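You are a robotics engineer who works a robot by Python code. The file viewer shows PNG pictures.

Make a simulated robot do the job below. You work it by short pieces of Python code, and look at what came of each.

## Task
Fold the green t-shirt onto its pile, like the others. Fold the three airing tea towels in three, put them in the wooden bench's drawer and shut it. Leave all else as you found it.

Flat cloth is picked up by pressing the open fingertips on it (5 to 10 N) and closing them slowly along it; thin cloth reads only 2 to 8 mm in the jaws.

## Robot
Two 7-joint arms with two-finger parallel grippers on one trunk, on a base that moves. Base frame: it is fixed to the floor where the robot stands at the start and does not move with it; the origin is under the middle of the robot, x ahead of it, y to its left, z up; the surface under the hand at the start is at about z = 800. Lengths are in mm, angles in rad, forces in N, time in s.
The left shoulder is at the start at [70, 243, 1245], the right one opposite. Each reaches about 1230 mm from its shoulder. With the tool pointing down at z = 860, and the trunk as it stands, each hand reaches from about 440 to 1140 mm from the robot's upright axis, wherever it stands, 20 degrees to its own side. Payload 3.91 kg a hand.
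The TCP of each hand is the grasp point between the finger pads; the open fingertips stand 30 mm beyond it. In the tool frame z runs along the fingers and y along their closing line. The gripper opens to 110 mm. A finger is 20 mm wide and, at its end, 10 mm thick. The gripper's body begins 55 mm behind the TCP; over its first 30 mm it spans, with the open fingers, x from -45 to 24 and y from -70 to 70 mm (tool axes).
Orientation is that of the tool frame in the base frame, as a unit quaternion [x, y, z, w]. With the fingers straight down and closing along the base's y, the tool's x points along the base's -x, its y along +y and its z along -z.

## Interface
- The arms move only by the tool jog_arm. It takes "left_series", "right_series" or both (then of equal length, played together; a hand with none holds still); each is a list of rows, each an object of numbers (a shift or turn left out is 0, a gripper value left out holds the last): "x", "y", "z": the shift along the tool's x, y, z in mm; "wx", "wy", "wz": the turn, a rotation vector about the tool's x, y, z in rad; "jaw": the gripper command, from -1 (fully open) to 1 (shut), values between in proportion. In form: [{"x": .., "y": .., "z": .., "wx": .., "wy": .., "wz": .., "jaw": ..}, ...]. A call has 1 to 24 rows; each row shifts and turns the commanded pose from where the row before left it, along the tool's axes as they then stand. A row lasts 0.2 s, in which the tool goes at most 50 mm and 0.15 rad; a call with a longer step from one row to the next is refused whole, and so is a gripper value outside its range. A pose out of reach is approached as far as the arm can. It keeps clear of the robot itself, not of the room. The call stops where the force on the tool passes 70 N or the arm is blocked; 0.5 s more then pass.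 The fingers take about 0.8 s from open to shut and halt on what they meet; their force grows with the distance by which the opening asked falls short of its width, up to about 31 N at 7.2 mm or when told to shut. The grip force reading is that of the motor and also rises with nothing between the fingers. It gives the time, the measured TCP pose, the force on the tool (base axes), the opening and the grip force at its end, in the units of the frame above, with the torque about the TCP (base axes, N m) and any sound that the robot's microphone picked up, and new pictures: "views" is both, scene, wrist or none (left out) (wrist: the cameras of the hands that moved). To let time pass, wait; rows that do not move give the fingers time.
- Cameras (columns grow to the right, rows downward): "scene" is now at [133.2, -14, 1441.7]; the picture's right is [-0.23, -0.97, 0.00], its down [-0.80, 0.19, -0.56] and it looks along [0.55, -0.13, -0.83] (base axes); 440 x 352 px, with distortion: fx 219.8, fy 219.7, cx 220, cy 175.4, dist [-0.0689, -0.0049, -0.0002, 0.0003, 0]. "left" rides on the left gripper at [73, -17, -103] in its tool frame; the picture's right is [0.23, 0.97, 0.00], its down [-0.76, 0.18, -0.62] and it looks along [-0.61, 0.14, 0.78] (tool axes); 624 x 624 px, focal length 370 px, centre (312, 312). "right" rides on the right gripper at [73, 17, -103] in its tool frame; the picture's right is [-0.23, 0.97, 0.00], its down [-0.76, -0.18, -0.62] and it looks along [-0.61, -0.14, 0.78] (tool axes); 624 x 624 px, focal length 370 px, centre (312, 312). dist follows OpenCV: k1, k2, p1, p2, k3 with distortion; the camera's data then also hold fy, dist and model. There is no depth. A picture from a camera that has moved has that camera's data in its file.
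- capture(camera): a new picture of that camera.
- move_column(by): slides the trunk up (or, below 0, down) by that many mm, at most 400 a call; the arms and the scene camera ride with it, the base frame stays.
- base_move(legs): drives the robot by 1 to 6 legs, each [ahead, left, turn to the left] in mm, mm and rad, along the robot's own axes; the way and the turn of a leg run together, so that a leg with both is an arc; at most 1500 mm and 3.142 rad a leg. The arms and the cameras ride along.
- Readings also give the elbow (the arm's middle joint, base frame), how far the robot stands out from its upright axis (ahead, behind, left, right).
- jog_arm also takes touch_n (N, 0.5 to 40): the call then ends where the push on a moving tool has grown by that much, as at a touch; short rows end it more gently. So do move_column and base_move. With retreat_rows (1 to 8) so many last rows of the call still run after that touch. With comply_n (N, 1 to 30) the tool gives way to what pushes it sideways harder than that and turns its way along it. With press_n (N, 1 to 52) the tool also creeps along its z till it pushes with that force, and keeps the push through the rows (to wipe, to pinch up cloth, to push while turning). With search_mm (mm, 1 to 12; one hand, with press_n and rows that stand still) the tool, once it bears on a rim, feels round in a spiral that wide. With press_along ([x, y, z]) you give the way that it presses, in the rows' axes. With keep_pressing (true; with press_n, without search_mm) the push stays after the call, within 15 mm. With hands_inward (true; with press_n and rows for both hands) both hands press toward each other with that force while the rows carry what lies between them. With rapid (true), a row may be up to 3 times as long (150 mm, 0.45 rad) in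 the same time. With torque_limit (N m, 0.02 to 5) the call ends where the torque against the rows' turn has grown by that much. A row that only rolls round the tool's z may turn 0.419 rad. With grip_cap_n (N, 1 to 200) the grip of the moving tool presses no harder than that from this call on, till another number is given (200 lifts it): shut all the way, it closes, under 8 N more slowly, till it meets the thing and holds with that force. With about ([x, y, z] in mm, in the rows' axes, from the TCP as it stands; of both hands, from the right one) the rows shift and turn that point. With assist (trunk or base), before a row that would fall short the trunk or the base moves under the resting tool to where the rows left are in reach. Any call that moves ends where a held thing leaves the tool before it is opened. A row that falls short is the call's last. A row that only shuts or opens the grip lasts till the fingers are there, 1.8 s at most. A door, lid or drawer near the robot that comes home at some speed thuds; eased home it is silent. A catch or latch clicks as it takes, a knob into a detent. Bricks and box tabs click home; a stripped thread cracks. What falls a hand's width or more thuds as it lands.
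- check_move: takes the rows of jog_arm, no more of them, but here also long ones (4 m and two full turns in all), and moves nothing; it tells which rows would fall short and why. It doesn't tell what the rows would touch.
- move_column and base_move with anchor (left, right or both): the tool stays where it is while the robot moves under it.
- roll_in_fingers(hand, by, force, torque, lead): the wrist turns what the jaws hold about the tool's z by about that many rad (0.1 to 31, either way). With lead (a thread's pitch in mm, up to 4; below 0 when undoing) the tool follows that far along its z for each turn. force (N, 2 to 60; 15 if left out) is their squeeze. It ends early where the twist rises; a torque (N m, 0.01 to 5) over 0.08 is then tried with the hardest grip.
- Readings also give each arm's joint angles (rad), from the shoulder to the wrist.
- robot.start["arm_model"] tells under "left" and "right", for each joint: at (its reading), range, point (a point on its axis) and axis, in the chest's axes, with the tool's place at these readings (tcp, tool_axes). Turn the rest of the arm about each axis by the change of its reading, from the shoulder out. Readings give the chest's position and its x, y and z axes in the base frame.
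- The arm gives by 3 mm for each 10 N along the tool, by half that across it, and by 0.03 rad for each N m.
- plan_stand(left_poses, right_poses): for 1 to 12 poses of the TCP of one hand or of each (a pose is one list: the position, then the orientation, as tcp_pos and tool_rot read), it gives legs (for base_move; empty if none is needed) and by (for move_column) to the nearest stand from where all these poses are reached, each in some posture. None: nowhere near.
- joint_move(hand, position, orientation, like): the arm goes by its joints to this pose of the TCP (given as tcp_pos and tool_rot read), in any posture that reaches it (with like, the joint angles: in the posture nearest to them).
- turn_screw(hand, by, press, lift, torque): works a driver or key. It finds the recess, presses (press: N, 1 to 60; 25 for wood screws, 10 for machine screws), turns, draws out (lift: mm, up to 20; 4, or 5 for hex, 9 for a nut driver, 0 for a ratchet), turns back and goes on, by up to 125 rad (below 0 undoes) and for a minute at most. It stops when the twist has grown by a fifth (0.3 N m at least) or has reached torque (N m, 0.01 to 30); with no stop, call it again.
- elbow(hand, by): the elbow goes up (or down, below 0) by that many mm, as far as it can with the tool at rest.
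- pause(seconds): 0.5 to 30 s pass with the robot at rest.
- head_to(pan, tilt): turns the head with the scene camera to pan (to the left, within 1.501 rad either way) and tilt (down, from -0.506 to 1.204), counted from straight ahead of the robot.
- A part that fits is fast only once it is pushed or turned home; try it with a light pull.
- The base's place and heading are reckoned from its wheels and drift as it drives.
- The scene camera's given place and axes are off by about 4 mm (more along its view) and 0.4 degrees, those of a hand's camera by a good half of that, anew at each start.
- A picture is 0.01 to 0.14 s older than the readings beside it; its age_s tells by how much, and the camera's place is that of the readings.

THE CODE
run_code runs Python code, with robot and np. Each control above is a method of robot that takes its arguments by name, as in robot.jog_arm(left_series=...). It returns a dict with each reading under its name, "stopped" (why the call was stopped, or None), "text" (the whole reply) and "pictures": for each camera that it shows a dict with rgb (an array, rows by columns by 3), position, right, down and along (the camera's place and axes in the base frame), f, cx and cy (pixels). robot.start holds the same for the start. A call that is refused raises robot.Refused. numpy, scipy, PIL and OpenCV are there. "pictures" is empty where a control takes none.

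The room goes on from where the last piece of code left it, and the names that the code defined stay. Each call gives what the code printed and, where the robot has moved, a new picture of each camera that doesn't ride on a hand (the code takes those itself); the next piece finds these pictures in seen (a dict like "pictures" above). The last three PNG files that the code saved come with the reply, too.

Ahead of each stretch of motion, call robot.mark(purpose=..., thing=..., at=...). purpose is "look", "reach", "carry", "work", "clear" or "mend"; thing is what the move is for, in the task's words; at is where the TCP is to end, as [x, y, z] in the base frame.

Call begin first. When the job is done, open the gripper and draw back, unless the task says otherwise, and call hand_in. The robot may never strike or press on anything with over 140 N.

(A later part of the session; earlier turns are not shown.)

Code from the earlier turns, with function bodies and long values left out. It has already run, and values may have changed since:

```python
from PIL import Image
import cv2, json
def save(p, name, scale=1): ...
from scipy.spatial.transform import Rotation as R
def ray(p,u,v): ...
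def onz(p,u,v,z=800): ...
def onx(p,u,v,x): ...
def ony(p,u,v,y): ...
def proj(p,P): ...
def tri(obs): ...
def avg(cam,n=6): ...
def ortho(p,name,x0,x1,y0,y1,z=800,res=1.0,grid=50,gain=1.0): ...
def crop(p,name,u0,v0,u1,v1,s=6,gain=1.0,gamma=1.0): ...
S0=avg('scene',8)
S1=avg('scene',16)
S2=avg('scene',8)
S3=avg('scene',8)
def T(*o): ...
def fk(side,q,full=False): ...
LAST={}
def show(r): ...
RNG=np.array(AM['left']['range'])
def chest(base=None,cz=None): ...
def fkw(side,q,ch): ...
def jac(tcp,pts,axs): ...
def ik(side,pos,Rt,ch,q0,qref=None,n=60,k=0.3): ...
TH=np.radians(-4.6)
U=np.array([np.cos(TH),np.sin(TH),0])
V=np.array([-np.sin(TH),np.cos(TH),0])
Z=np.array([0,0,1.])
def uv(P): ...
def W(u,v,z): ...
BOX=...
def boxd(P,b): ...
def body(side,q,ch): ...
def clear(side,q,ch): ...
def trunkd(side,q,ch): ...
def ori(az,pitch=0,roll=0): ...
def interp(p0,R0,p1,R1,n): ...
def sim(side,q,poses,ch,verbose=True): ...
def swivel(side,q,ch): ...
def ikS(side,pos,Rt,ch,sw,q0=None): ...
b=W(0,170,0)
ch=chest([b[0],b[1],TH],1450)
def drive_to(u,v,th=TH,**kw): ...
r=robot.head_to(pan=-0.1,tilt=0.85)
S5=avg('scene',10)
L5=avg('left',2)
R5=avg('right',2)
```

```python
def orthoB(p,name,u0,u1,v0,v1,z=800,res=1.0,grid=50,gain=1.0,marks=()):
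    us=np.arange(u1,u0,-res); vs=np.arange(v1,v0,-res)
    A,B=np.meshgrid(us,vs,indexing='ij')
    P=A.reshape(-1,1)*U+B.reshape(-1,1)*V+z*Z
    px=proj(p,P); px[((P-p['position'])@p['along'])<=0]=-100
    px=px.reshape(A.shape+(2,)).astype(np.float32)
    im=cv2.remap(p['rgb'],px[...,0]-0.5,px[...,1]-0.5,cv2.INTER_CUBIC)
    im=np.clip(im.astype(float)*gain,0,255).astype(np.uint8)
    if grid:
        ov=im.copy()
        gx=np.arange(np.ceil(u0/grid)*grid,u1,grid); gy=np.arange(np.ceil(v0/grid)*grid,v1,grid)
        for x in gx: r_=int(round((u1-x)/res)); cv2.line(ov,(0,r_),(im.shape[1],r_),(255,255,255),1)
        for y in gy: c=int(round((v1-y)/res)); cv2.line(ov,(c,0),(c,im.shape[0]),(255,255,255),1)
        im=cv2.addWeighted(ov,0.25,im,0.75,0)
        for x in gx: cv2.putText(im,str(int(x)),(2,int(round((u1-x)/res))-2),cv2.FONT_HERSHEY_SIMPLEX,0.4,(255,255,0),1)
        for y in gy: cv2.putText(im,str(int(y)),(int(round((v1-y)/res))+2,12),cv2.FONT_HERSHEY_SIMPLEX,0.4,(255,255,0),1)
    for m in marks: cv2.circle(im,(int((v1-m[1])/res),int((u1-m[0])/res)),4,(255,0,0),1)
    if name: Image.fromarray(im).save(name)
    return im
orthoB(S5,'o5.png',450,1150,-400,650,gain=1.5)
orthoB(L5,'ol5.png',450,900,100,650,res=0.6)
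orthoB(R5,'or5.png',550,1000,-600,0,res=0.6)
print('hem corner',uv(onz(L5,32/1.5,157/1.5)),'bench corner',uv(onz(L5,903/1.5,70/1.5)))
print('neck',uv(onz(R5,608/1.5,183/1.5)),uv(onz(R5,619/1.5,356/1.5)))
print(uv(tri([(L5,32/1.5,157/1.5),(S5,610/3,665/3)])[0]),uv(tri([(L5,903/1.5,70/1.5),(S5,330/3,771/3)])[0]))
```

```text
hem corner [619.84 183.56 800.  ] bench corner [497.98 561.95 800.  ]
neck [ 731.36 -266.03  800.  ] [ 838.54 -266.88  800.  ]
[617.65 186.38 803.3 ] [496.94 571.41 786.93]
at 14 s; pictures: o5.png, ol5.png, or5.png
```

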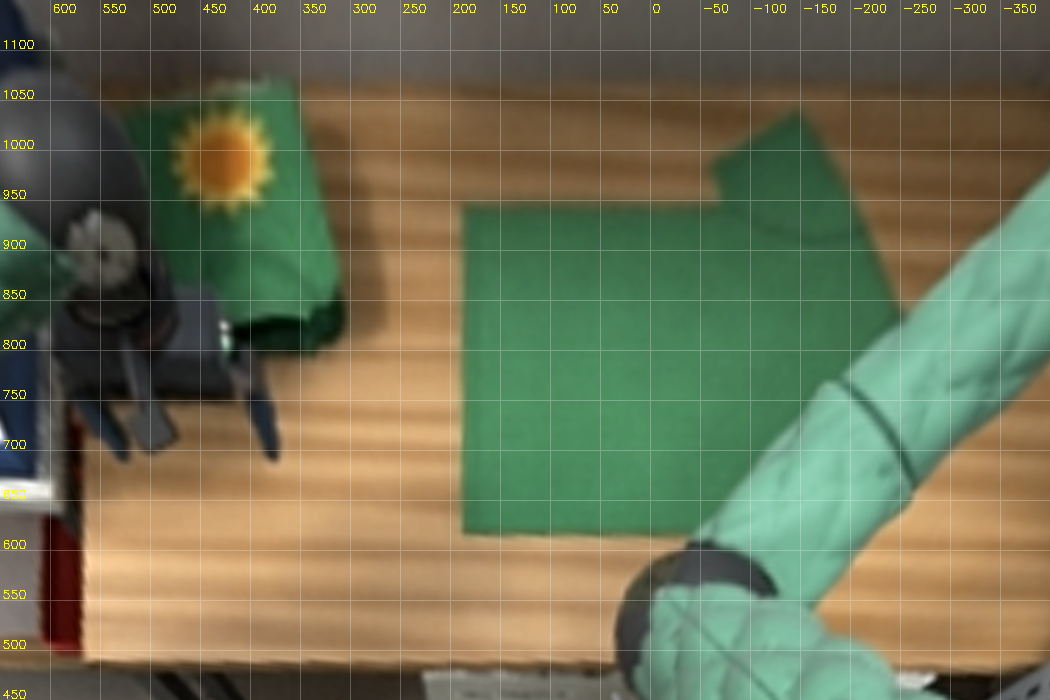

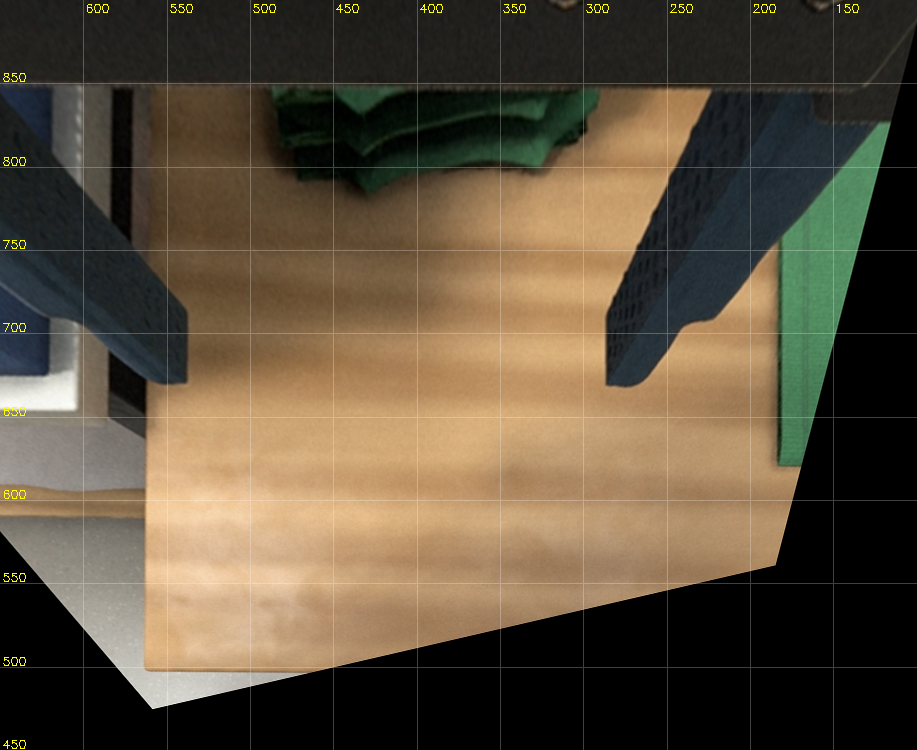

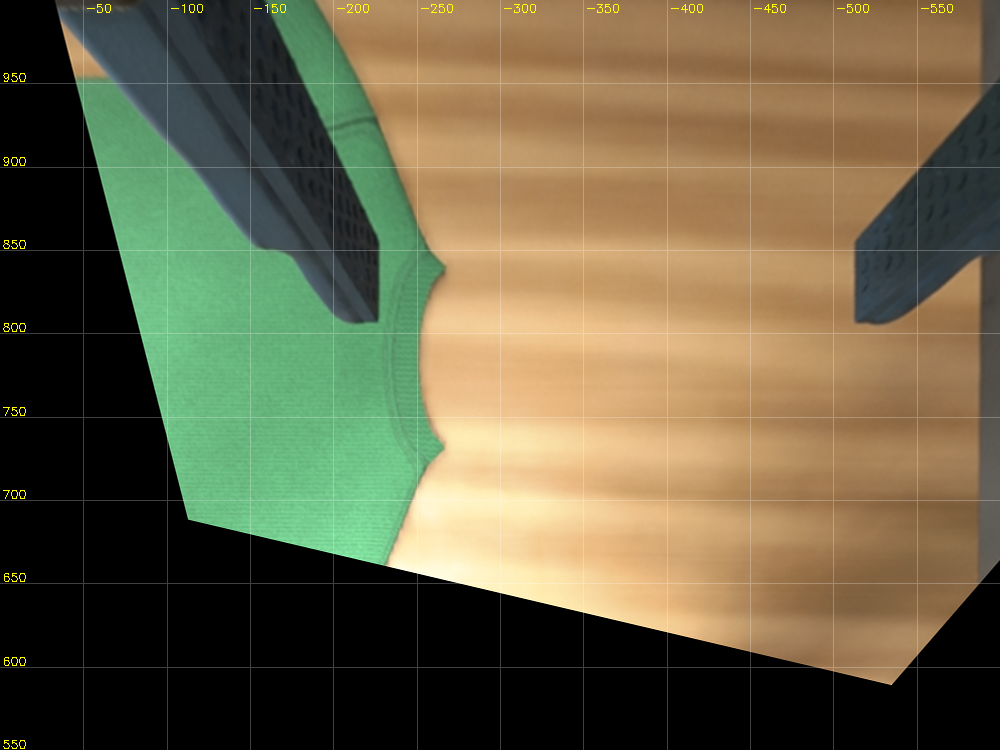

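```python
def simj(side,q0,q1,ch,n=12):
    for a in np.linspace(0,1,n):
        q=np.array(q0)*(1-a)+np.array(q1)*a
        c=clear(side,q,ch); c['trunk']=trunkd(side,q,ch); f=fkw(side,q,ch)
        print(np.round(uv(f[0])),'E',np.round(uv(f[2][3])),{k:int(v) for k,v in c.items() if v<90})
ch=chest()
qR=ikS('right',W(560,-135,900),ori(180),ch,22); print(qR)
simj('right',LAST['right_joint angles'],qR,ch)
sim('right',qR,[(W(560,-135,830),ori(180)),(W(700,-135,930),ori(180)),(W(830,-135,835),ori(180,-20)),(W(985,-130,830),ori(180)),(W(860,-130,920),ori(180,30)),(W(720,-130,840),ori(180,40))],ch)
sim('left',LAST['left_joint angles'],[(W(640,165,900),ori(0)),(W(640,165,830),ori(0)),(W(700,165,870),ori(0,-10)),(W(745,165,835),ori(0,-30)),(W(930,165,830),ori(0)),(W(820,165,840),ori(0,40))],ch)
```

```text
[-0.03  0.31 -0.1   2.06  0.34 -1.97 -1.32]
[ 723. -345. 1031.] E [ 413.    4. 1037.] {'towels': 47, 'trunk': 33}
[ 720. -351. 1035.] E [ 390.  -19. 1016.] {'towels': 47, 'trunk': 37}
[ 718. -350. 1037.] E [365. -42. 996.] {'towels': 46, 'trunk': 41}
[ 715. -343. 1036.] E [338. -65. 979.] {'towels': 46, 'trunk': 47}
[ 711. -330. 1031.] E [310. -87. 964.] {'towels': 47, 'trunk': 53}
[ 704. -312. 1023.] E [ 281. -110.  952.] {'towels': 50, 'trunk': 60}
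[ 694. -289. 1010.] E [ 250. -132.  942.] {'towels': 59, 'trunk': 67}
[ 680. -262.  994.] E [ 219. -154.  935.] {'towels': 77, 'trunk': 75}
[ 661. -233.  973.] E [ 187. -176.  930.] {'trunk': 82}
[ 635. -201.  950.] E [ 155. -198.  929.] {'trunk': 89}
[ 601. -168.  925.] E [ 123. -219.  930.] {'shelf': 87}
[ 560. -135.  900.] E [  91. -240.  934.] {'shelf': 66}
r [ 560. -135.  830.] q [-0.07  0.31 -0.12  1.95  0.3  -1.83 -1.35] E [  71. -236.  932.] jm 0.06 {'shelf': 67} 
r [ 700. -135.  930.] q [ 0.24  0.28 -0.14  1.81  0.34 -1.99 -1.36] E [ 231. -224.  954.] jm 0.01 {} 
r [ 830. -135.  835.] q [ 0.57  0.21 -0.23  1.1   0.34 -1.98 -1.45] E [ 389. -180. 1024.] jm -0.00 {'bench': 62, 'towels': 10} 
r [ 985. -130.  830.] q [ 0.81  0.15 -0.25  0.7   0.28 -1.48 -1.52] E [ 483. -146. 1105.] jm 0.06 {'bench': 64, 'wall': 8, 'towels': 23} 
r [ 860. -130.  920.] q [ 0.34  0.27 -0.18  1.6   0.23 -1.37 -1.38] E [ 279. -213.  969.] jm 0.50 {'wall': 22, 'towels': 0} 
r [ 720. -130.  840.] q [-0.01  0.29 -0.15  1.83  0.14 -1.08 -1.33] E [ 103. -226.  930.] jm 0.65 {'bench': 38, 'towels': 36, 'drawer': 58} 
l [640. 165. 900.] q [ 0.91  0.49 -1.45  1.79  0.96 -1.5  -0.28] E [ 464.  631. 1152.] jm 0.38 {} 
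l [640. 165. 830.] q [ 0.86  0.47 -1.48  1.69  0.91 -1.41 -0.32] E [ 451.  619. 1127.] jm 0.52 {} 
l [700. 165. 870.] q [ 0.93  0.41 -1.42  1.54  1.15 -1.51 -0.47] E [ 483.  592. 1150.] jm 0.49 {'lid': 69, 'towels': 61} 
l [745. 165. 835.] q [ 0.94  0.27 -1.38  1.14  1.41 -1.67 -0.71] E [ 504.  515. 1143.] jm 0.33 {'bench': 47, 'lid': 64, 'towels': 48, 'drawer': 67} 
l [930. 165. 830.] q [ 1.04  0.14 -1.41  0.83  1.13 -1.28 -0.86] E [ 542.  447. 1185.] jm 0.36 {'bench': 50, 'wall': 62, 'towels': 2} 
l [820. 165. 840.] q [ 0.93  0.41 -1.56  1.51  0.26 -1.11 -0.12] E [ 480.  590. 1146.] jm 0.58 {'bench': 38, 'lid': 59, 'towels': 8, 'drawer': 58}
at 14 s; pictures: none, as the robot has not moved
```

```python
def quat(M): return [float(x) for x in R.from_matrix(M).as_quat()]
def fl(a): return [float(x) for x in a]
def jmove(side,p,Rt,sw,q=None):
    if q is None: q=ikS(side,p,Rt,chest(),sw)
    r=robot.joint_move(hand=side,position=fl(p),orientation=quat(Rt),like=fl(q)); show(r); return r
qL=ikS('left',W(640,165,905),ori(0),chest(),52); print(qL); simj('left',LAST['left_joint angles'],qL,chest(),6)
robot.mark(purpose='reach',thing='green t-shirt, near sleeve',at=fl(W(560,-135,895)))
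jmove('right',W(560,-135,895),ori(180),22)
robot.mark(purpose='reach',thing='green t-shirt, near hem corner',at=fl(W(640,165,905)))
jmove('left',W(640,165,905),ori(0),52)
S6=avg('scene',10); L6=avg('left',2); R6=avg('right',2)
orthoB(S6,'o6.png',450,1150,-400,650,gain=1.5)
orthoB(L6,'ol6.png',500,800,0,300,res=0.4,grid=20)
orthoB(R6,'or6.png',420,720,-280,20,res=0.4,grid=20)
```

```text
[ 0.64  0.42 -1.11  1.8   0.76 -1.72 -0.46]
[602. 390. 995.] E [ 320.  808. 1183.] {}
[616. 351. 973.] E [ 340.  772. 1152.] {}
[627. 308. 953.] E [ 357.  732. 1124.] {}
[635. 263. 934.] E [ 371.  690. 1098.] {}
[639. 215. 918.] E [ 382.  645. 1076.] {}
[640. 165. 905.] E [ 390.  598. 1056.] {}
t 17.8 stopped None
  left tcp [629.0, 342.4, 994.9] rot [0.041, 0.999, -0.001, -0.002] F [0.2, 0.3, 0.0] open 110.1 gf 0.1
     q [0.696, 0.888, -1.07, 2.093, 1.012, -1.623, 1.051] elbow [382.0, 781.0, 1181.0]
  right tcp [547.4, -179.1, 894.7] rot [-0.678, 0.735, 0.001, -0.002] F [0.2, -0.1, -0.1] open 110.1 gf 0.1
     q [-0.028, 0.346, -0.122, 2.039, 0.363, -1.939, -1.295] elbow [70.0, -259.0, 940.0]
   {'trunk travel left (down, up)': [-896.0, 44.0], 'robot x, y, heading': [15.0, 166.0, -0.081], 'chest position': [21.1, 168.8, 1450.5]}
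t 21.2 stopped None
  left tcp [651.5, 112.9, 905.0] rot [0.735, 0.678, 0.001, -0.001] F [-0.1, 0.2, 0.1] open 110.1 gf 0.1
     q [0.648, 0.419, -1.107, 1.792, 0.757, -1.709, -0.461] elbow [435.0, 567.0, 1056.0]
  right tcp [547.3, -181.0, 894.8] rot [-0.678, 0.735, 0.001, -0.001] F [-0.1, -0.1, -0.1] open 110.1 gf 0.0
     q [-0.028, 0.346, -0.122, 2.042, 0.363, -1.941, -1.295] elbow [70.0, -260.0, 940.0]
   {'trunk travel left (down, up)': [-896.0, 44.0], 'robot x, y, heading': [15.0, 165.9, -0.081], 'chest position': [21.6, 166.0, 1450.2]}
at 21 s; pictures: scene, o6.png, ol6.png, or6.png
```

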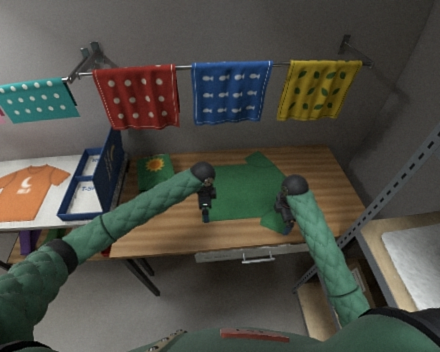

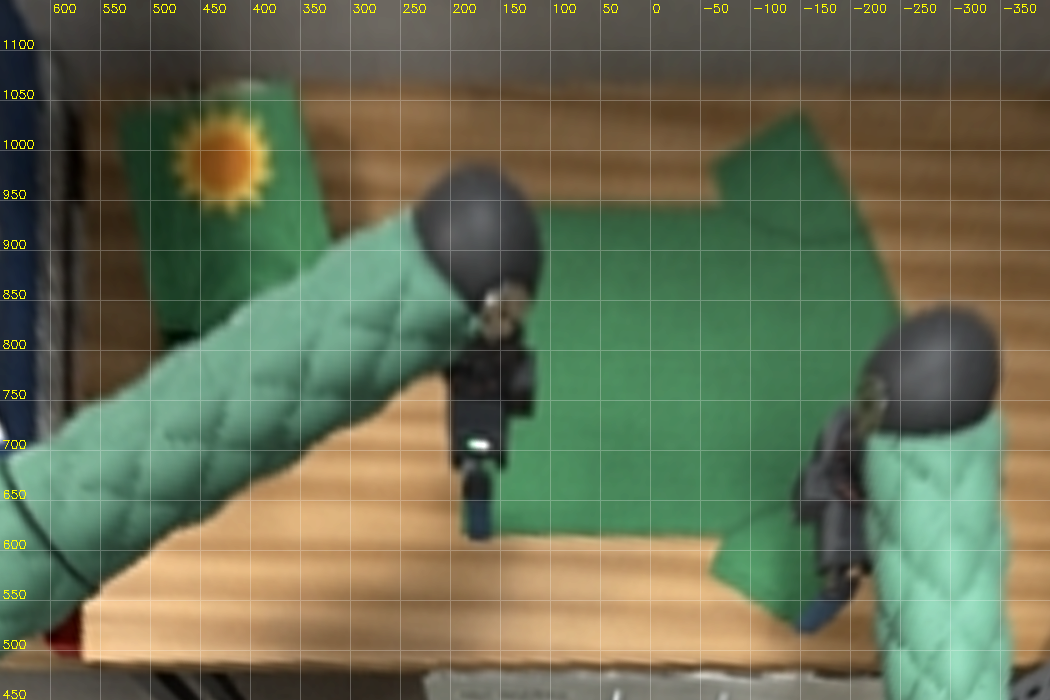

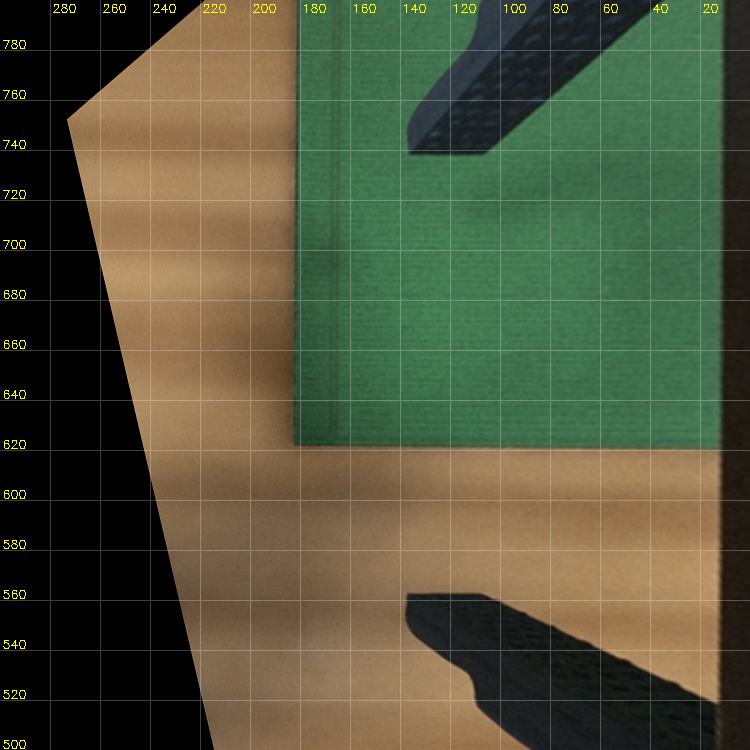

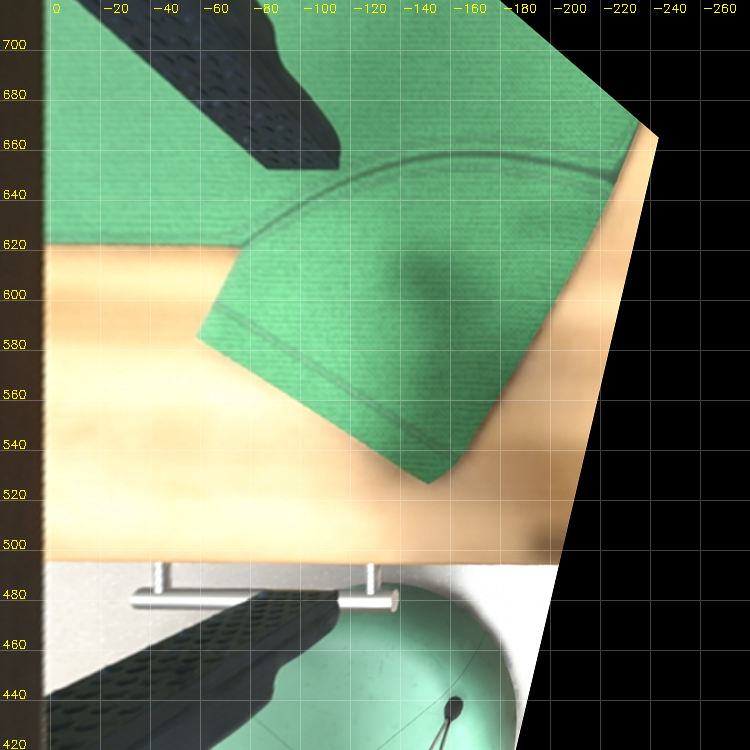

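```python
def pose(side): return np.array(LAST[side+'_tcp_pos'],float), R.from_quat(LAST[side+'_tool_rot']).as_matrix()
def jaw(w): return float(np.clip(1-w/55.,-1,1))
def mkrows(side,pts,start=None):
    """pts: list of (pos,R,opening or None), one per row"""
    p,M=pose(side) if start is None else start; rows=[]
    for (p1,M1,w) in pts:
        d=M.T@(np.array(p1)-p); rv=R.from_matrix(M.T@M1).as_rotvec()
        row=dict(x=float(d[0]),y=float(d[1]),z=float(d[2]),wx=float(rv[0]),wy=float(rv[1]),wz=float(rv[2]))
        if w is not None: row['jaw']=jaw(w)
        rows.append(row); p=np.array(p1,float); M=M1
    return rows
def seg(side,way,start=None):
    """way: list of (pos,R,opening,nrows) -> per-row pts, straight between"""
    p,M=pose(side) if start is None else start; out=[]
    for (p1,M1,w,n) in way:
        p1=p if p1 is None else np.array(p1,float); M1=M if M1 is None else M1
        for pp,RR in interp(p,M,p1,M1,n): out.append((pp,RR,w))
        p,M=p1,M1
    return out
def go(L=None,Rr=None,dry=False,quiet=False,**kw):
    a={}
    if L is not None: a['left_series']=mkrows('left',L)
    if Rr is not None: a['right_series']=mkrows('right',Rr)
    if dry:
        for s,pts in(('left',L),('right',Rr)):
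            if pts is not None:
                k=max(1,len(pts)//5); idx=sorted(set(list(range(k-1,len(pts),k))+[len(pts)-1]))
                sim(s,LAST[s+'_joint angles'],[(pts[i][0],pts[i][1]) for i in idx],chest())
                rows=a[s+'_series']; print('  max step',max(np.linalg.norm([r_['x'],r_['y'],r_['z']]) for r_ in rows),max(np.linalg.norm([r_['wx'],r_['wy'],r_['wz']]) for r_ in rows),len(rows))
        print(robot.check_move(**a)['text']); return
    r=robot.jog_arm(**a,**kw)
    LAST.update({k:v for k,v in r.items() if k!='pictures'})
    if not quiet: brief(r)
    return r
def brief(r):
    print('t',r.get('t'),'stopped',r.get('stopped'))
    for s in('left','right'):
        print(' ',s,np.round(uv(r[s+'_tcp_pos']),1),'F',np.round(uv(r[s+'_force']),1),'open',r[s+'_opening'],'gf',r[s+'_gripper_force'],'E',np.round(uv(r[s+'_elbow'])),'q',np.round(r[s+'_joint angles'],2))
    known=('stopped','text','t','pictures','chest axes','head pan, tilt','stands out','trunk travel left (down, up)','robot x, y, heading','chest position')
    ex={k:v for k,v in r.items() if k not in known and not (k.startswith(('left_','right_')) and k.split('_',1)[1] in('tcp_pos','tool_rot','force','torque','opening','gripper_force','joint angles','elbow'))}
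    if ex: print('  ',ex)
robot.mark(purpose='reach',thing='green t-shirt, near side',at=fl(W(647,166,831)))
go(seg('left',[(W(647,166,850),ori(0),34,3),(W(647,166,838),ori(0),34,2)]),seg('right',[(W(558,-148,850),ori(180),36,3),(W(558,-148,838),ori(180),36,2)]))
r=robot.jog_arm(left_series=[{}]*3,right_series=[{}]*3,press_n=7); LAST.update(r); brief(r)
L7=avg('left',1); R7=avg('right',1); save(L7,'l7.png',1.3); save(R7,'r7.png',1.3)
```

```text
t 23.3 stopped None
  left [646.7 166.  838.3] F [-0.   0.3  0.3] open 34.2 gf 0.0 E [ 375.  593. 1042.] q [ 0.61  0.4  -1.13  1.69  0.71 -1.6  -0.51]
  right [ 558.5 -146.7  838.7] F [-0.1 -0.3  0. ] open 35.8 gf 0.1 E [  72. -254.  940.] q [-0.06  0.35 -0.13  1.96  0.35 -1.82 -1.32]
   {"left joints allow a turn about the tool's z of": [2.793, -3.316], "right joints allow a turn about the tool's z of": [1.571, -2.269]}
t 24.4 stopped None
  left [646.9 166.  832.5] F [-0.2 -0.1  4.1] open 34.2 gf 0.0 E [ 374.  592. 1041.] q [ 0.61  0.4  -1.14  1.68  0.71 -1.59 -0.51]
  right [ 557.9 -146.2  832.9] F [0.3 1.  4.3] open 35.8 gf 0.0 E [  71. -254.  940.] q [-0.07  0.35 -0.13  1.95  0.35 -1.81 -1.32]
   {'left_mean force': [-0.1, 0.31, 1.55], 'right_mean force': [0.5, -0.3, 1.36], "left joints allow a turn about the tool's z of": [2.793, -3.316], "right joints allow a turn about the tool's z of": [1.571, -2.269]}
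at 24 s; pictures: scene, l7.png, r7.png
```

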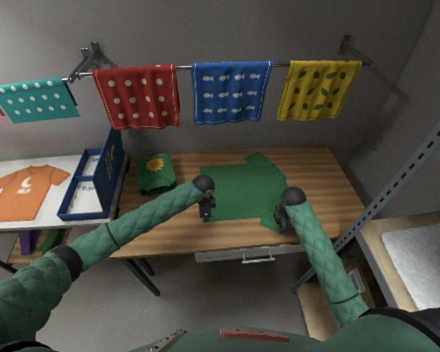

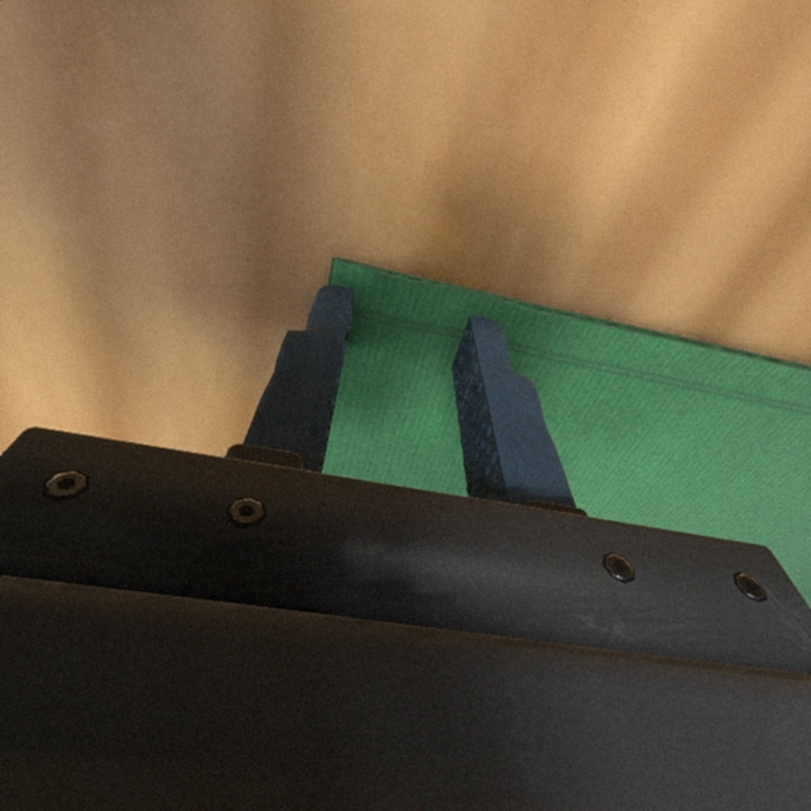

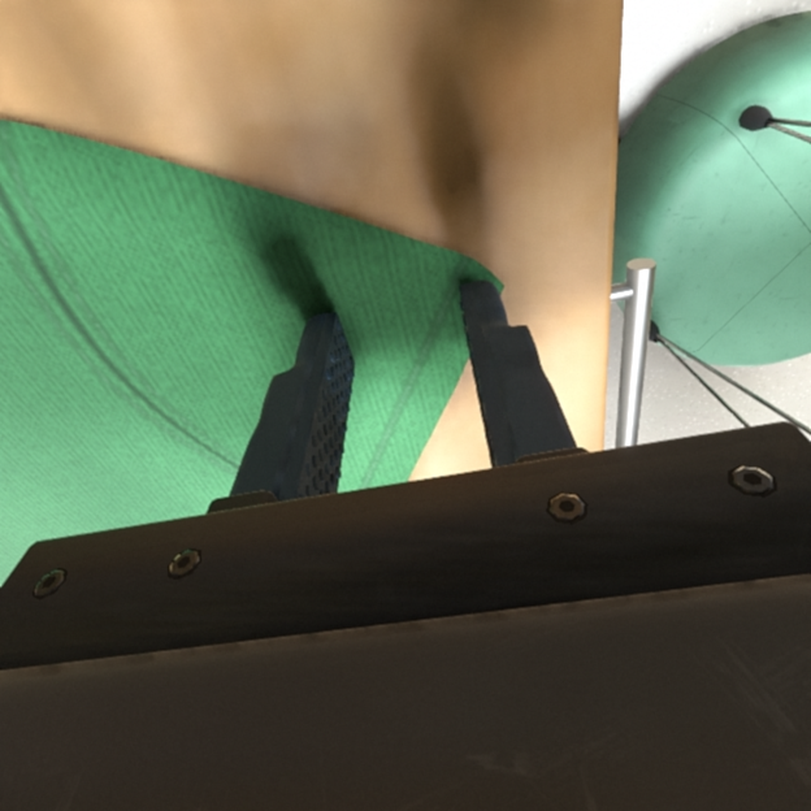

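```python
def pinch_rows(side,w0,dirv,n=7,frac=1.0,pre=2):
    p,M=pose(side); rows=[{}]*pre
    d=M.T@(np.array(dirv)*w0/2*frac/n)
    for i in range(n):
        w=w0*(1-(i+1)/n)
        rows=rows+[dict(x=float(d[0]),y=float(d[1]),jaw=jaw(w))]
    return rows+[{'jaw':1.0}]*2
robot.mark(purpose='work',thing='green t-shirt, pinch near side',at=fl(W(662,166,832)))
r=robot.jog_arm(left_series=pinch_rows('left',34,U,frac=0.9),right_series=pinch_rows('right',36,U,frac=0.9),press_n=7); LAST.update(r); brief(r)
L7=avg('left',1); R7=avg('right',1); save(L7,'l7.png',1.3); save(R7,'r7.png',1.3)
```

```text
t 27.0 stopped None
  left [661.5 165.6 832.5] F [-2.3 -0.1  7.3] open 3.8 gf 30.6 E [ 381.  585. 1044.] q [ 0.62  0.39 -1.13  1.64  0.72 -1.58 -0.53]
  right [ 574.  -145.8  832.7] F [-1.6  0.5  7.4] open 4.5 gf 5.0 E [  87. -253.  940.] q [-0.04  0.35 -0.14  1.92  0.35 -1.81 -1.33]
   {'left_mean force': [-2.21, 0.36, 7.04], 'right_mean force': [-1.64, -0.12, 7.36], "left joints allow a turn about the tool's z of": [2.793, -3.316], "right joints allow a turn about the tool's z of": [1.745, -2.269]}
at 27 s; pictures: scene, l7.png, r7.png
```

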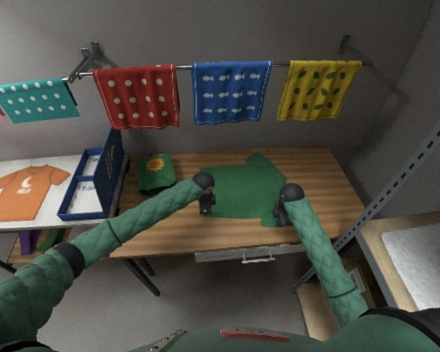

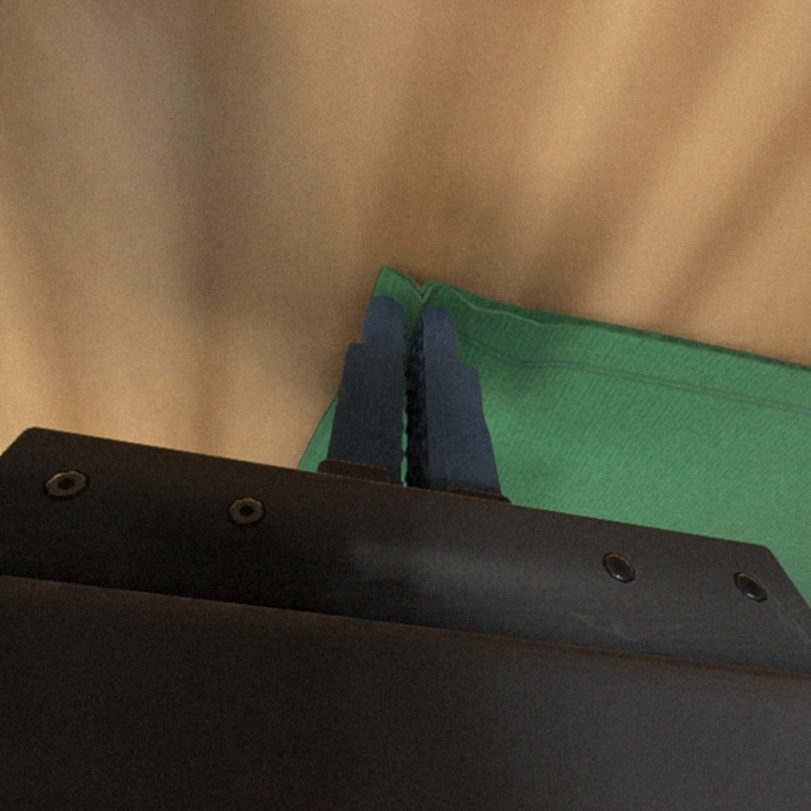

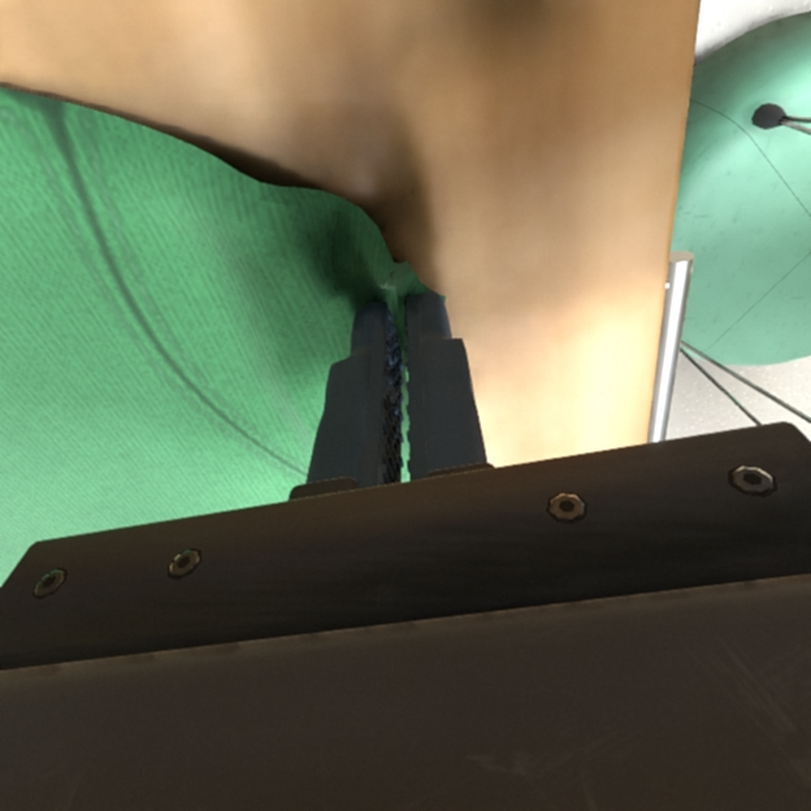

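```python
ZT=802.5
def tip2tcp(tip,M): return tip-30*M[:,2]
def arc(u0,uf,v0,v1,az,pitchf,a0,a1,n,b=0.9,zend=14,hmax=1e9):
    out=[]; r=uf-u0
    for a in np.linspace(a0,a1,n+1)[1:]:
        s=a/np.pi
        tip=W(uf-r*np.cos(a),v0+(v1-v0)*s,ZT+min(b*abs(r),hmax)*np.sin(a)+zend*s)
        M=ori(az,pitchf(s)); out.append((tip2tcp(tip,M),M,None))
    return out
pL=lambda s:-30*max(0,(s-0.3)/0.7); pR=lambda s:-17*max(0,(s-0.6)/0.4)
La=arc(661.5,701.5,165.6,165.6,0,pL,0,np.pi,16,b=1.05); Ra=arc(574.5,701.5,-146,-146,180,pR,0,np.pi,16,b=0.75)
go(La,Ra,dry=True)
robot.mark(purpose='work',thing='green t-shirt, fold near side in',at=fl(La[-1][0]))
go(La[:9],Ra[:9])
S8=avg('scene',6);L7=avg('left',1); R7=avg('right',1); save(L7,'l7.png',1.3); save(R7,'r7.png',1.3); crop(S8,'c8.png',150,120,330,260,s=6,gain=1.5)
```

```text
l [668. 166. 858.] q [ 0.64  0.39 -1.12  1.68  0.74 -1.63 -0.52] E [ 391.  585. 1051.] jm 0.37 {} 
l [688. 166. 877.] q [ 0.68  0.38 -1.09  1.64  0.81 -1.68 -0.55] E [ 407.  576. 1060.] jm 0.33 {} 
l [715. 166. 881.] q [ 0.72  0.33 -1.06  1.51  0.93 -1.75 -0.61] E [ 429.  552. 1070.] jm 0.26 {'towels': 40} 
l [740. 166. 871.] q [ 0.75  0.27 -1.05  1.35  1.02 -1.8  -0.69] E [ 447.  523. 1078.] jm 0.21 {'towels': 25} 
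l [755. 166. 850.] q [ 0.78  0.21 -1.04  1.18  1.09 -1.85 -0.76] E [ 460.  492. 1083.] jm 0.16 {'bench': 67, 'towels': 33} 
l [756. 166. 842.] q [ 0.78  0.19 -1.04  1.12  1.11 -1.86 -0.79] E [ 464.  481. 1084.] jm 0.14 {'bench': 55, 'towels': 53} 
  max step 9.558306371030403 0.046749890678419725 16
r [ 596. -146.  888.] q [ 0.03  0.35 -0.13  1.97  0.38 -1.93 -1.31] E [ 122. -258.  942.] jm 0.08 {'shelf': 48} 
r [ 653. -146.  926.] q [ 0.16  0.34 -0.14  1.9   0.39 -1.99 -1.32] E [ 187. -253.  951.] jm 0.02 {'shelf': 49} 
r [ 726. -146.  934.] q [ 0.29  0.32 -0.17  1.75  0.38 -1.97 -1.34] E [ 255. -242.  968.] jm 0.02 {'shelf': 56, 'towels': 43} 
r [ 795. -146.  910.] q [ 0.44  0.29 -0.21  1.49  0.38 -1.97 -1.38] E [ 326. -223.  995.] jm 0.03 {'shelf': 68, 'towels': -24} 
r [ 833. -146.  863.] q [ 0.55  0.25 -0.25  1.21  0.38 -1.96 -1.42] E [ 377. -204. 1021.] jm 0.04 {'towels': -15} 
r [ 837. -146.  845.] q [ 0.57  0.24 -0.26  1.13  0.38 -1.95 -1.44] E [ 387. -198. 1027.] jm 0.05 {'towels': 36} 
  max step 24.923716178542996 0.04636030825609952 16
every row is in reach
t 29.3 stopped None
  left [716.2 165.2 878.6] F [-0.2  0.2  0.2] open 3.8 gf 31.0 E [ 427.  554. 1070.] q [ 0.72  0.33 -1.06  1.5   0.92 -1.74 -0.62]
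  right [ 726.7 -146.5  931.3] F [ 0.2  0.2 -0.2] open 4.5 gf 4.8 E [ 252. -240.  969.] q [ 0.3   0.32 -0.17  1.74  0.39 -1.96 -1.34]
   {"left joints allow a turn about the tool's z of": [2.443, -4.014], "right joints allow a turn about the tool's z of": [2.094, -2.094]}
at 30 s; pictures: scene, l7.png, r7.png, c8.png
```

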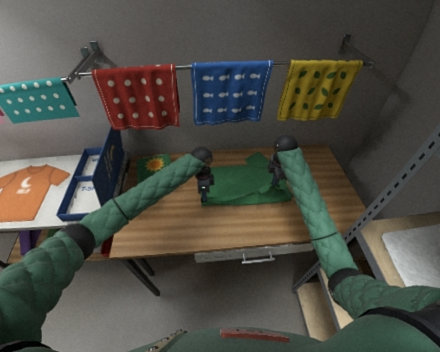

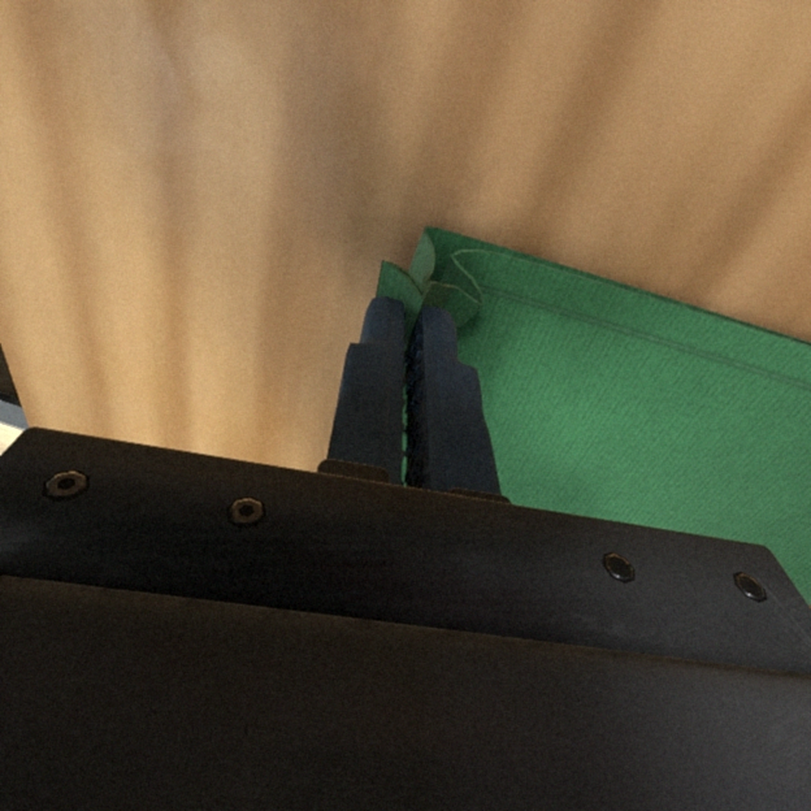

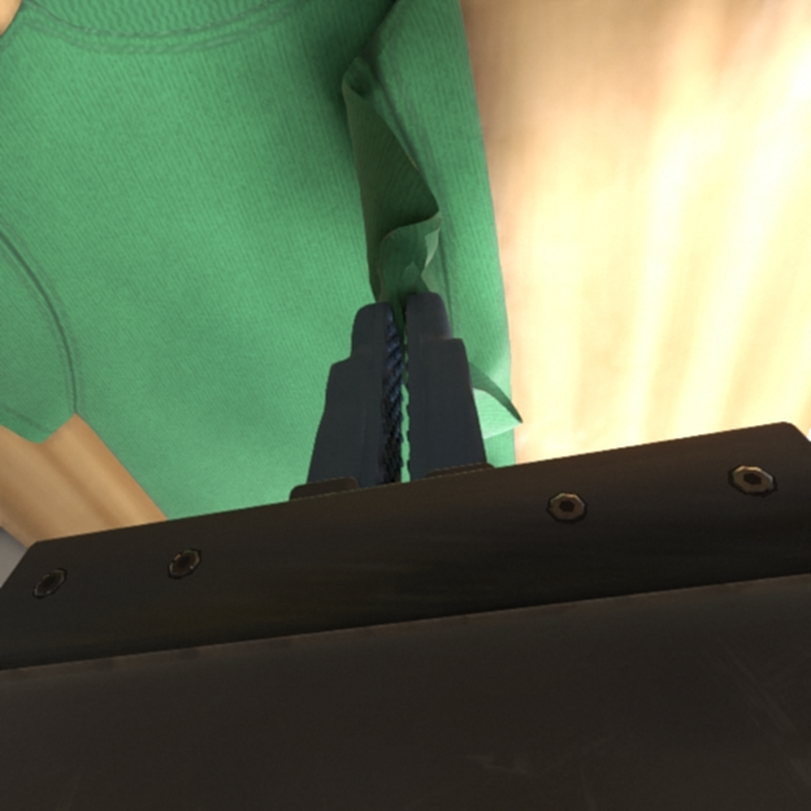

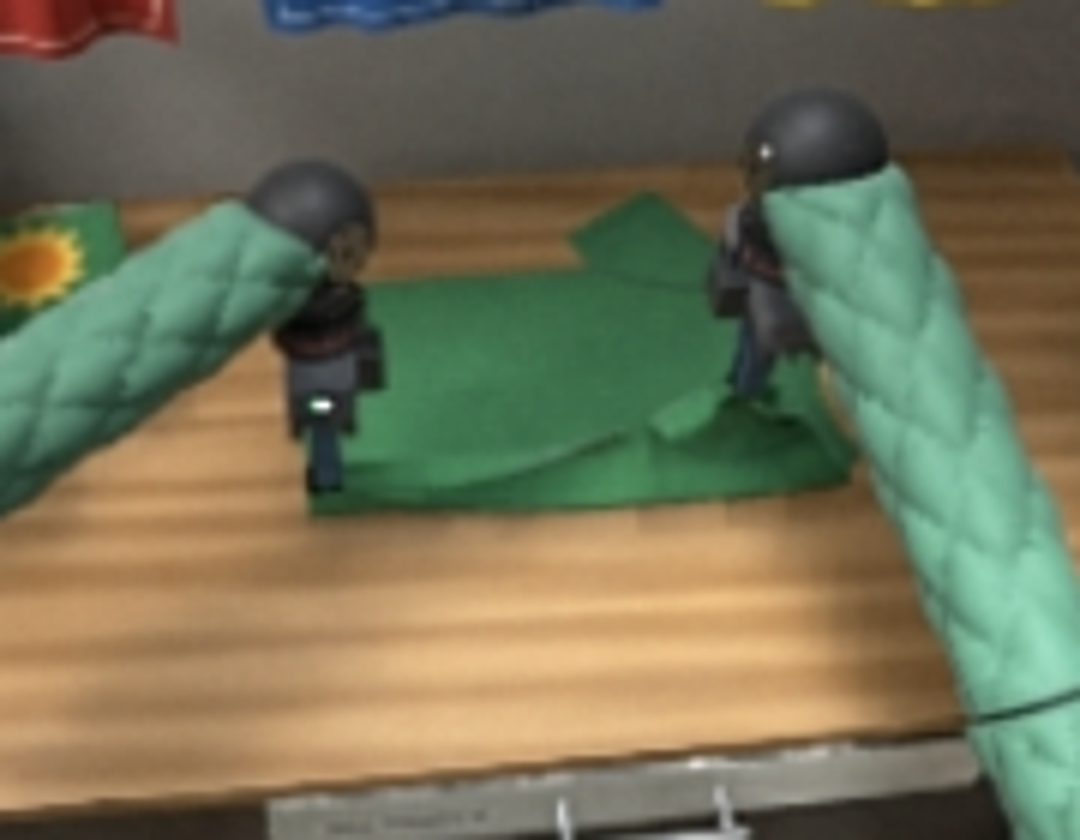

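```python
def TB(*o): 
    X,e=tri([(p,u/3,v/3) for p,u,v in o]); return np.round(uv(X)), np.abs(e).max()
print('yel BL',TB((S0,687,107),(S1,841,607),(S2,147,492),(S5,835,361)))
print('blue BR',TB((S0,618,110),(S1,781,603),(S2,68,523),(S5,783,364)))
print('blue BL',TB((S0,368,137),(S1,564,599),(S3,1215,353),(S5,587,375)))
print('red BR',TB((S0,304,146),(S1,515,598),(S3,1152,329),(S5,541,381)))
print('red BL',TB((S0,68,173),(S1,320,588),(S3,950,238),(S5,340,387)))
print('red TL',TB((S1,291,403),(S3,1016,17),(S5,280,210)))
print('yel TR',TB((S2,338,207),(S1,1114,417),(S5,1091,184)))
print('sun',TB((S0,277,331),(S1,437,737),(S3,975,437),(S5,465,493)))
print('pile FR',TB((S0,331,294),(S1,493,709),(S3,1040,439),(S5,508,461)))
print('lid top near',TB((S1,177,711),(S3,795,302),(S5,318,478)))
orthoB(S8,'o8.png',550,1100,-350,300,gain=1.5,res=0.7)
orthoB(R7,'or8.png',600,900,-300,100,res=0.5,grid=20)
```

```text
yel BL (array([ 843., -139., 1145.]), np.float64(0.8))
blue BR (array([ 839.,  -68., 1148.]), np.float64(1.0))
blue BL (array([ 858.,  185., 1135.]), np.float64(1.4))
red BR (array([ 849.,  245., 1136.]), np.float64(0.8))
red BL (array([ 872.,  509., 1132.]), np.float64(1.5))
red TL (array([ 867.,  496., 1367.]), np.float64(1.0))
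yel TR (array([ 862., -411., 1368.]), np.float64(0.7))
sun (array([931., 410., 856.]), np.float64(1.0))
pile FR (array([992., 341., 866.]), np.float64(0.6))
lid top near (array([ 616.,  487., 1147.]), np.float64(15.7))
at 30 s; pictures: o8.png, or8.png
```

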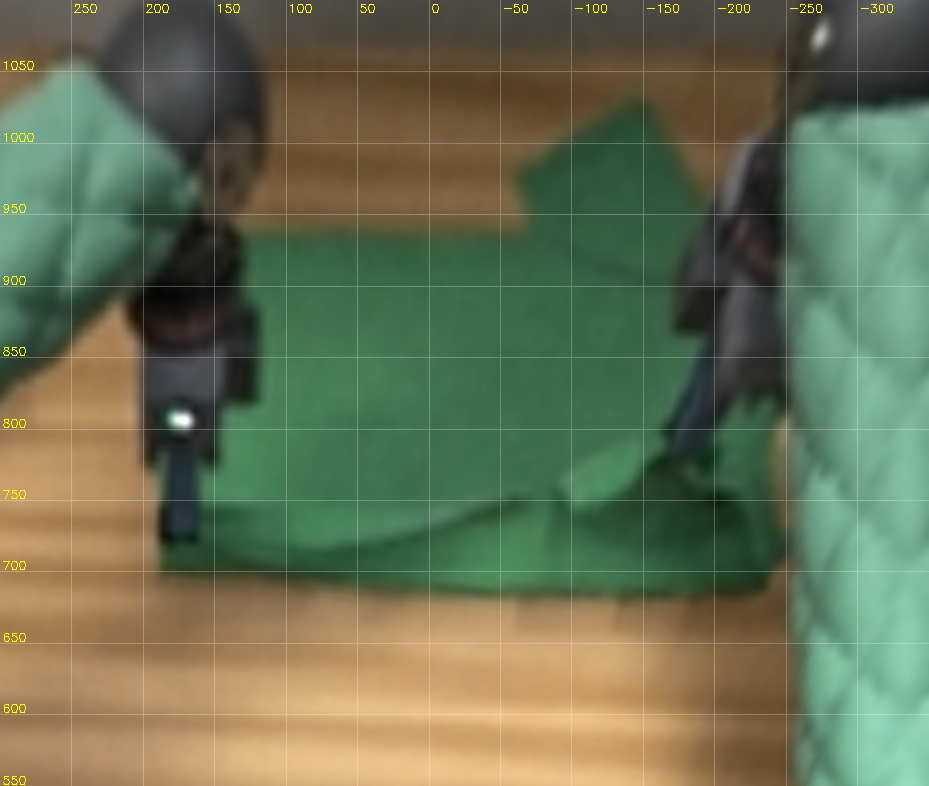

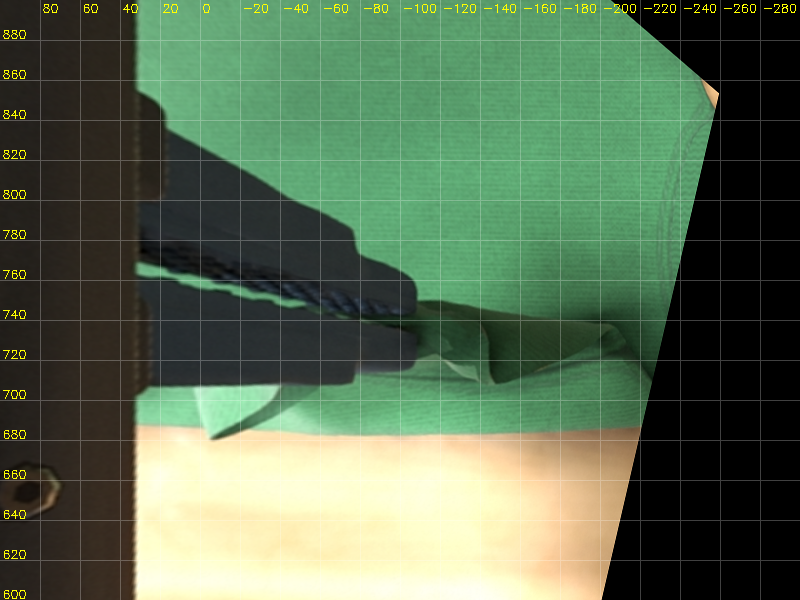

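```python
BOX['towels']=((830,885),(-415,510),(1130,1385))
def tp(u,v,z,M): return tip2tcp(W(u,v,z),M)
def wp(u,v,z,M,w,n): return (tp(u,v,z,M),M,w,n)
Lw=seg('left',[wp(724,165.5,836,ori(0,-22),None,4),wp(733,165.5,818,ori(0,-32),None,4)])
Rw=seg('right',[wp(780,-146,864,ori(180,-4),None,4),wp(818,-146,818,ori(180,-18),None,4)])
go(Lw,Rw,dry=True)
go(Lw,Rw)
S8=avg('scene',6);L7=avg('left',1); R7=avg('right',1); save(L7,'l7.png',1.3); save(R7,'r7.png',1.3); orthoB(S8,'o8.png',550,1100,-350,300,gain=1.5,res=0.7)
```

```text
l [721. 165. 875.] q [ 0.73  0.31 -1.06  1.46  0.96 -1.76 -0.64] E [ 433.  543. 1071.] jm 0.24 {'towels': 49} 
l [726. 165. 871.] q [ 0.73  0.3  -1.05  1.41  0.99 -1.78 -0.66] E [ 437.  535. 1072.] jm 0.23 {'towels': 45} 
l [730. 165. 868.] q [ 0.74  0.28 -1.05  1.37  1.02 -1.8  -0.68] E [ 442.  526. 1074.] jm 0.21 {'towels': 43} 
l [735. 165. 864.] q [ 0.75  0.26 -1.04  1.32  1.05 -1.82 -0.7 ] E [ 446.  518. 1075.] jm 0.19 {'towels': 43} 
l [739. 165. 859.] q [ 0.76  0.25 -1.04  1.27  1.07 -1.84 -0.72] E [ 450.  509. 1077.] jm 0.17 {'towels': 46} 
l [742. 165. 854.] q [ 0.76  0.23 -1.04  1.23  1.09 -1.85 -0.74] E [ 454.  500. 1078.] jm 0.15 {'towels': 52} 
l [745. 165. 849.] q [ 0.77  0.21 -1.03  1.17  1.11 -1.87 -0.76] E [ 457.  491. 1080.] jm 0.13 {'bench': 62, 'towels': 60} 
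l [749. 165. 843.] q [ 0.78  0.19 -1.03  1.12  1.13 -1.89 -0.78] E [ 461.  481. 1082.] jm 0.12 {'bench': 53, 'towels': 65} 
  max step 6.132299252230762 0.04637020576360897 8
r [ 741. -146.  922.] q [ 0.32  0.32 -0.18  1.69  0.39 -1.96 -1.35] E [ 268. -239.  972.] jm 0.05 {'shelf': 66, 'towels': 42} 
r [ 754. -146.  913.] q [ 0.34  0.31 -0.19  1.63  0.38 -1.95 -1.36] E [ 280. -235.  976.] jm 0.05 {'shelf': 69, 'towels': 28} 
r [ 768. -146.  903.] q [ 0.37  0.3  -0.2   1.58  0.38 -1.93 -1.37] E [ 292. -231.  980.] jm 0.07 {'towels': 18} 
r [ 782. -146.  894.] q [ 0.4   0.3  -0.21  1.52  0.38 -1.92 -1.38] E [ 305. -227.  985.] jm 0.08 {'towels': 13} 
r [ 793. -146.  882.] q [ 0.43  0.29 -0.22  1.44  0.38 -1.94 -1.39] E [ 323. -221.  992.] jm 0.07 {'towels': 10} 
r [ 805. -146.  870.] q [ 0.47  0.27 -0.23  1.35  0.38 -1.96 -1.4 ] E [ 341. -215. 1001.] jm 0.05 {'towels': 15} 
r [ 816. -146.  858.] q [ 0.51  0.26 -0.25  1.26  0.39 -1.97 -1.41] E [ 361. -208. 1011.] jm 0.04 {'towels': 28} 
r [ 827. -146.  847.] q [ 0.56  0.25 -0.26  1.16  0.39 -1.97 -1.43] E [ 381. -200. 1023.] jm 0.03 {'towels': 43} 
  max step 16.70802342959888 0.061086523819801536 8
every row is in reach
t 31.8 stopped None
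  left [748.2 166.4 842.8] F [-0.5  0.2  0.4] open 3.8 gf 31.1 E [ 467.  495. 1094.] q [ 0.81  0.22 -1.1   1.13  1.19 -1.85 -0.76]
  right [ 827.4 -147.1  847.2] F [ 0.6  0.8 -0.5] open 4.2 gf 4.2 E [ 376. -198. 1023.] q [ 0.56  0.25 -0.26  1.17  0.38 -1.97 -1.43]
   {"left joints allow a turn about the tool's z of": [2.269, -3.84], "right joints allow a turn about the tool's z of": [4.189, -1.745]}
at 32 s; pictures: scene, l7.png, r7.png, o8.png
```

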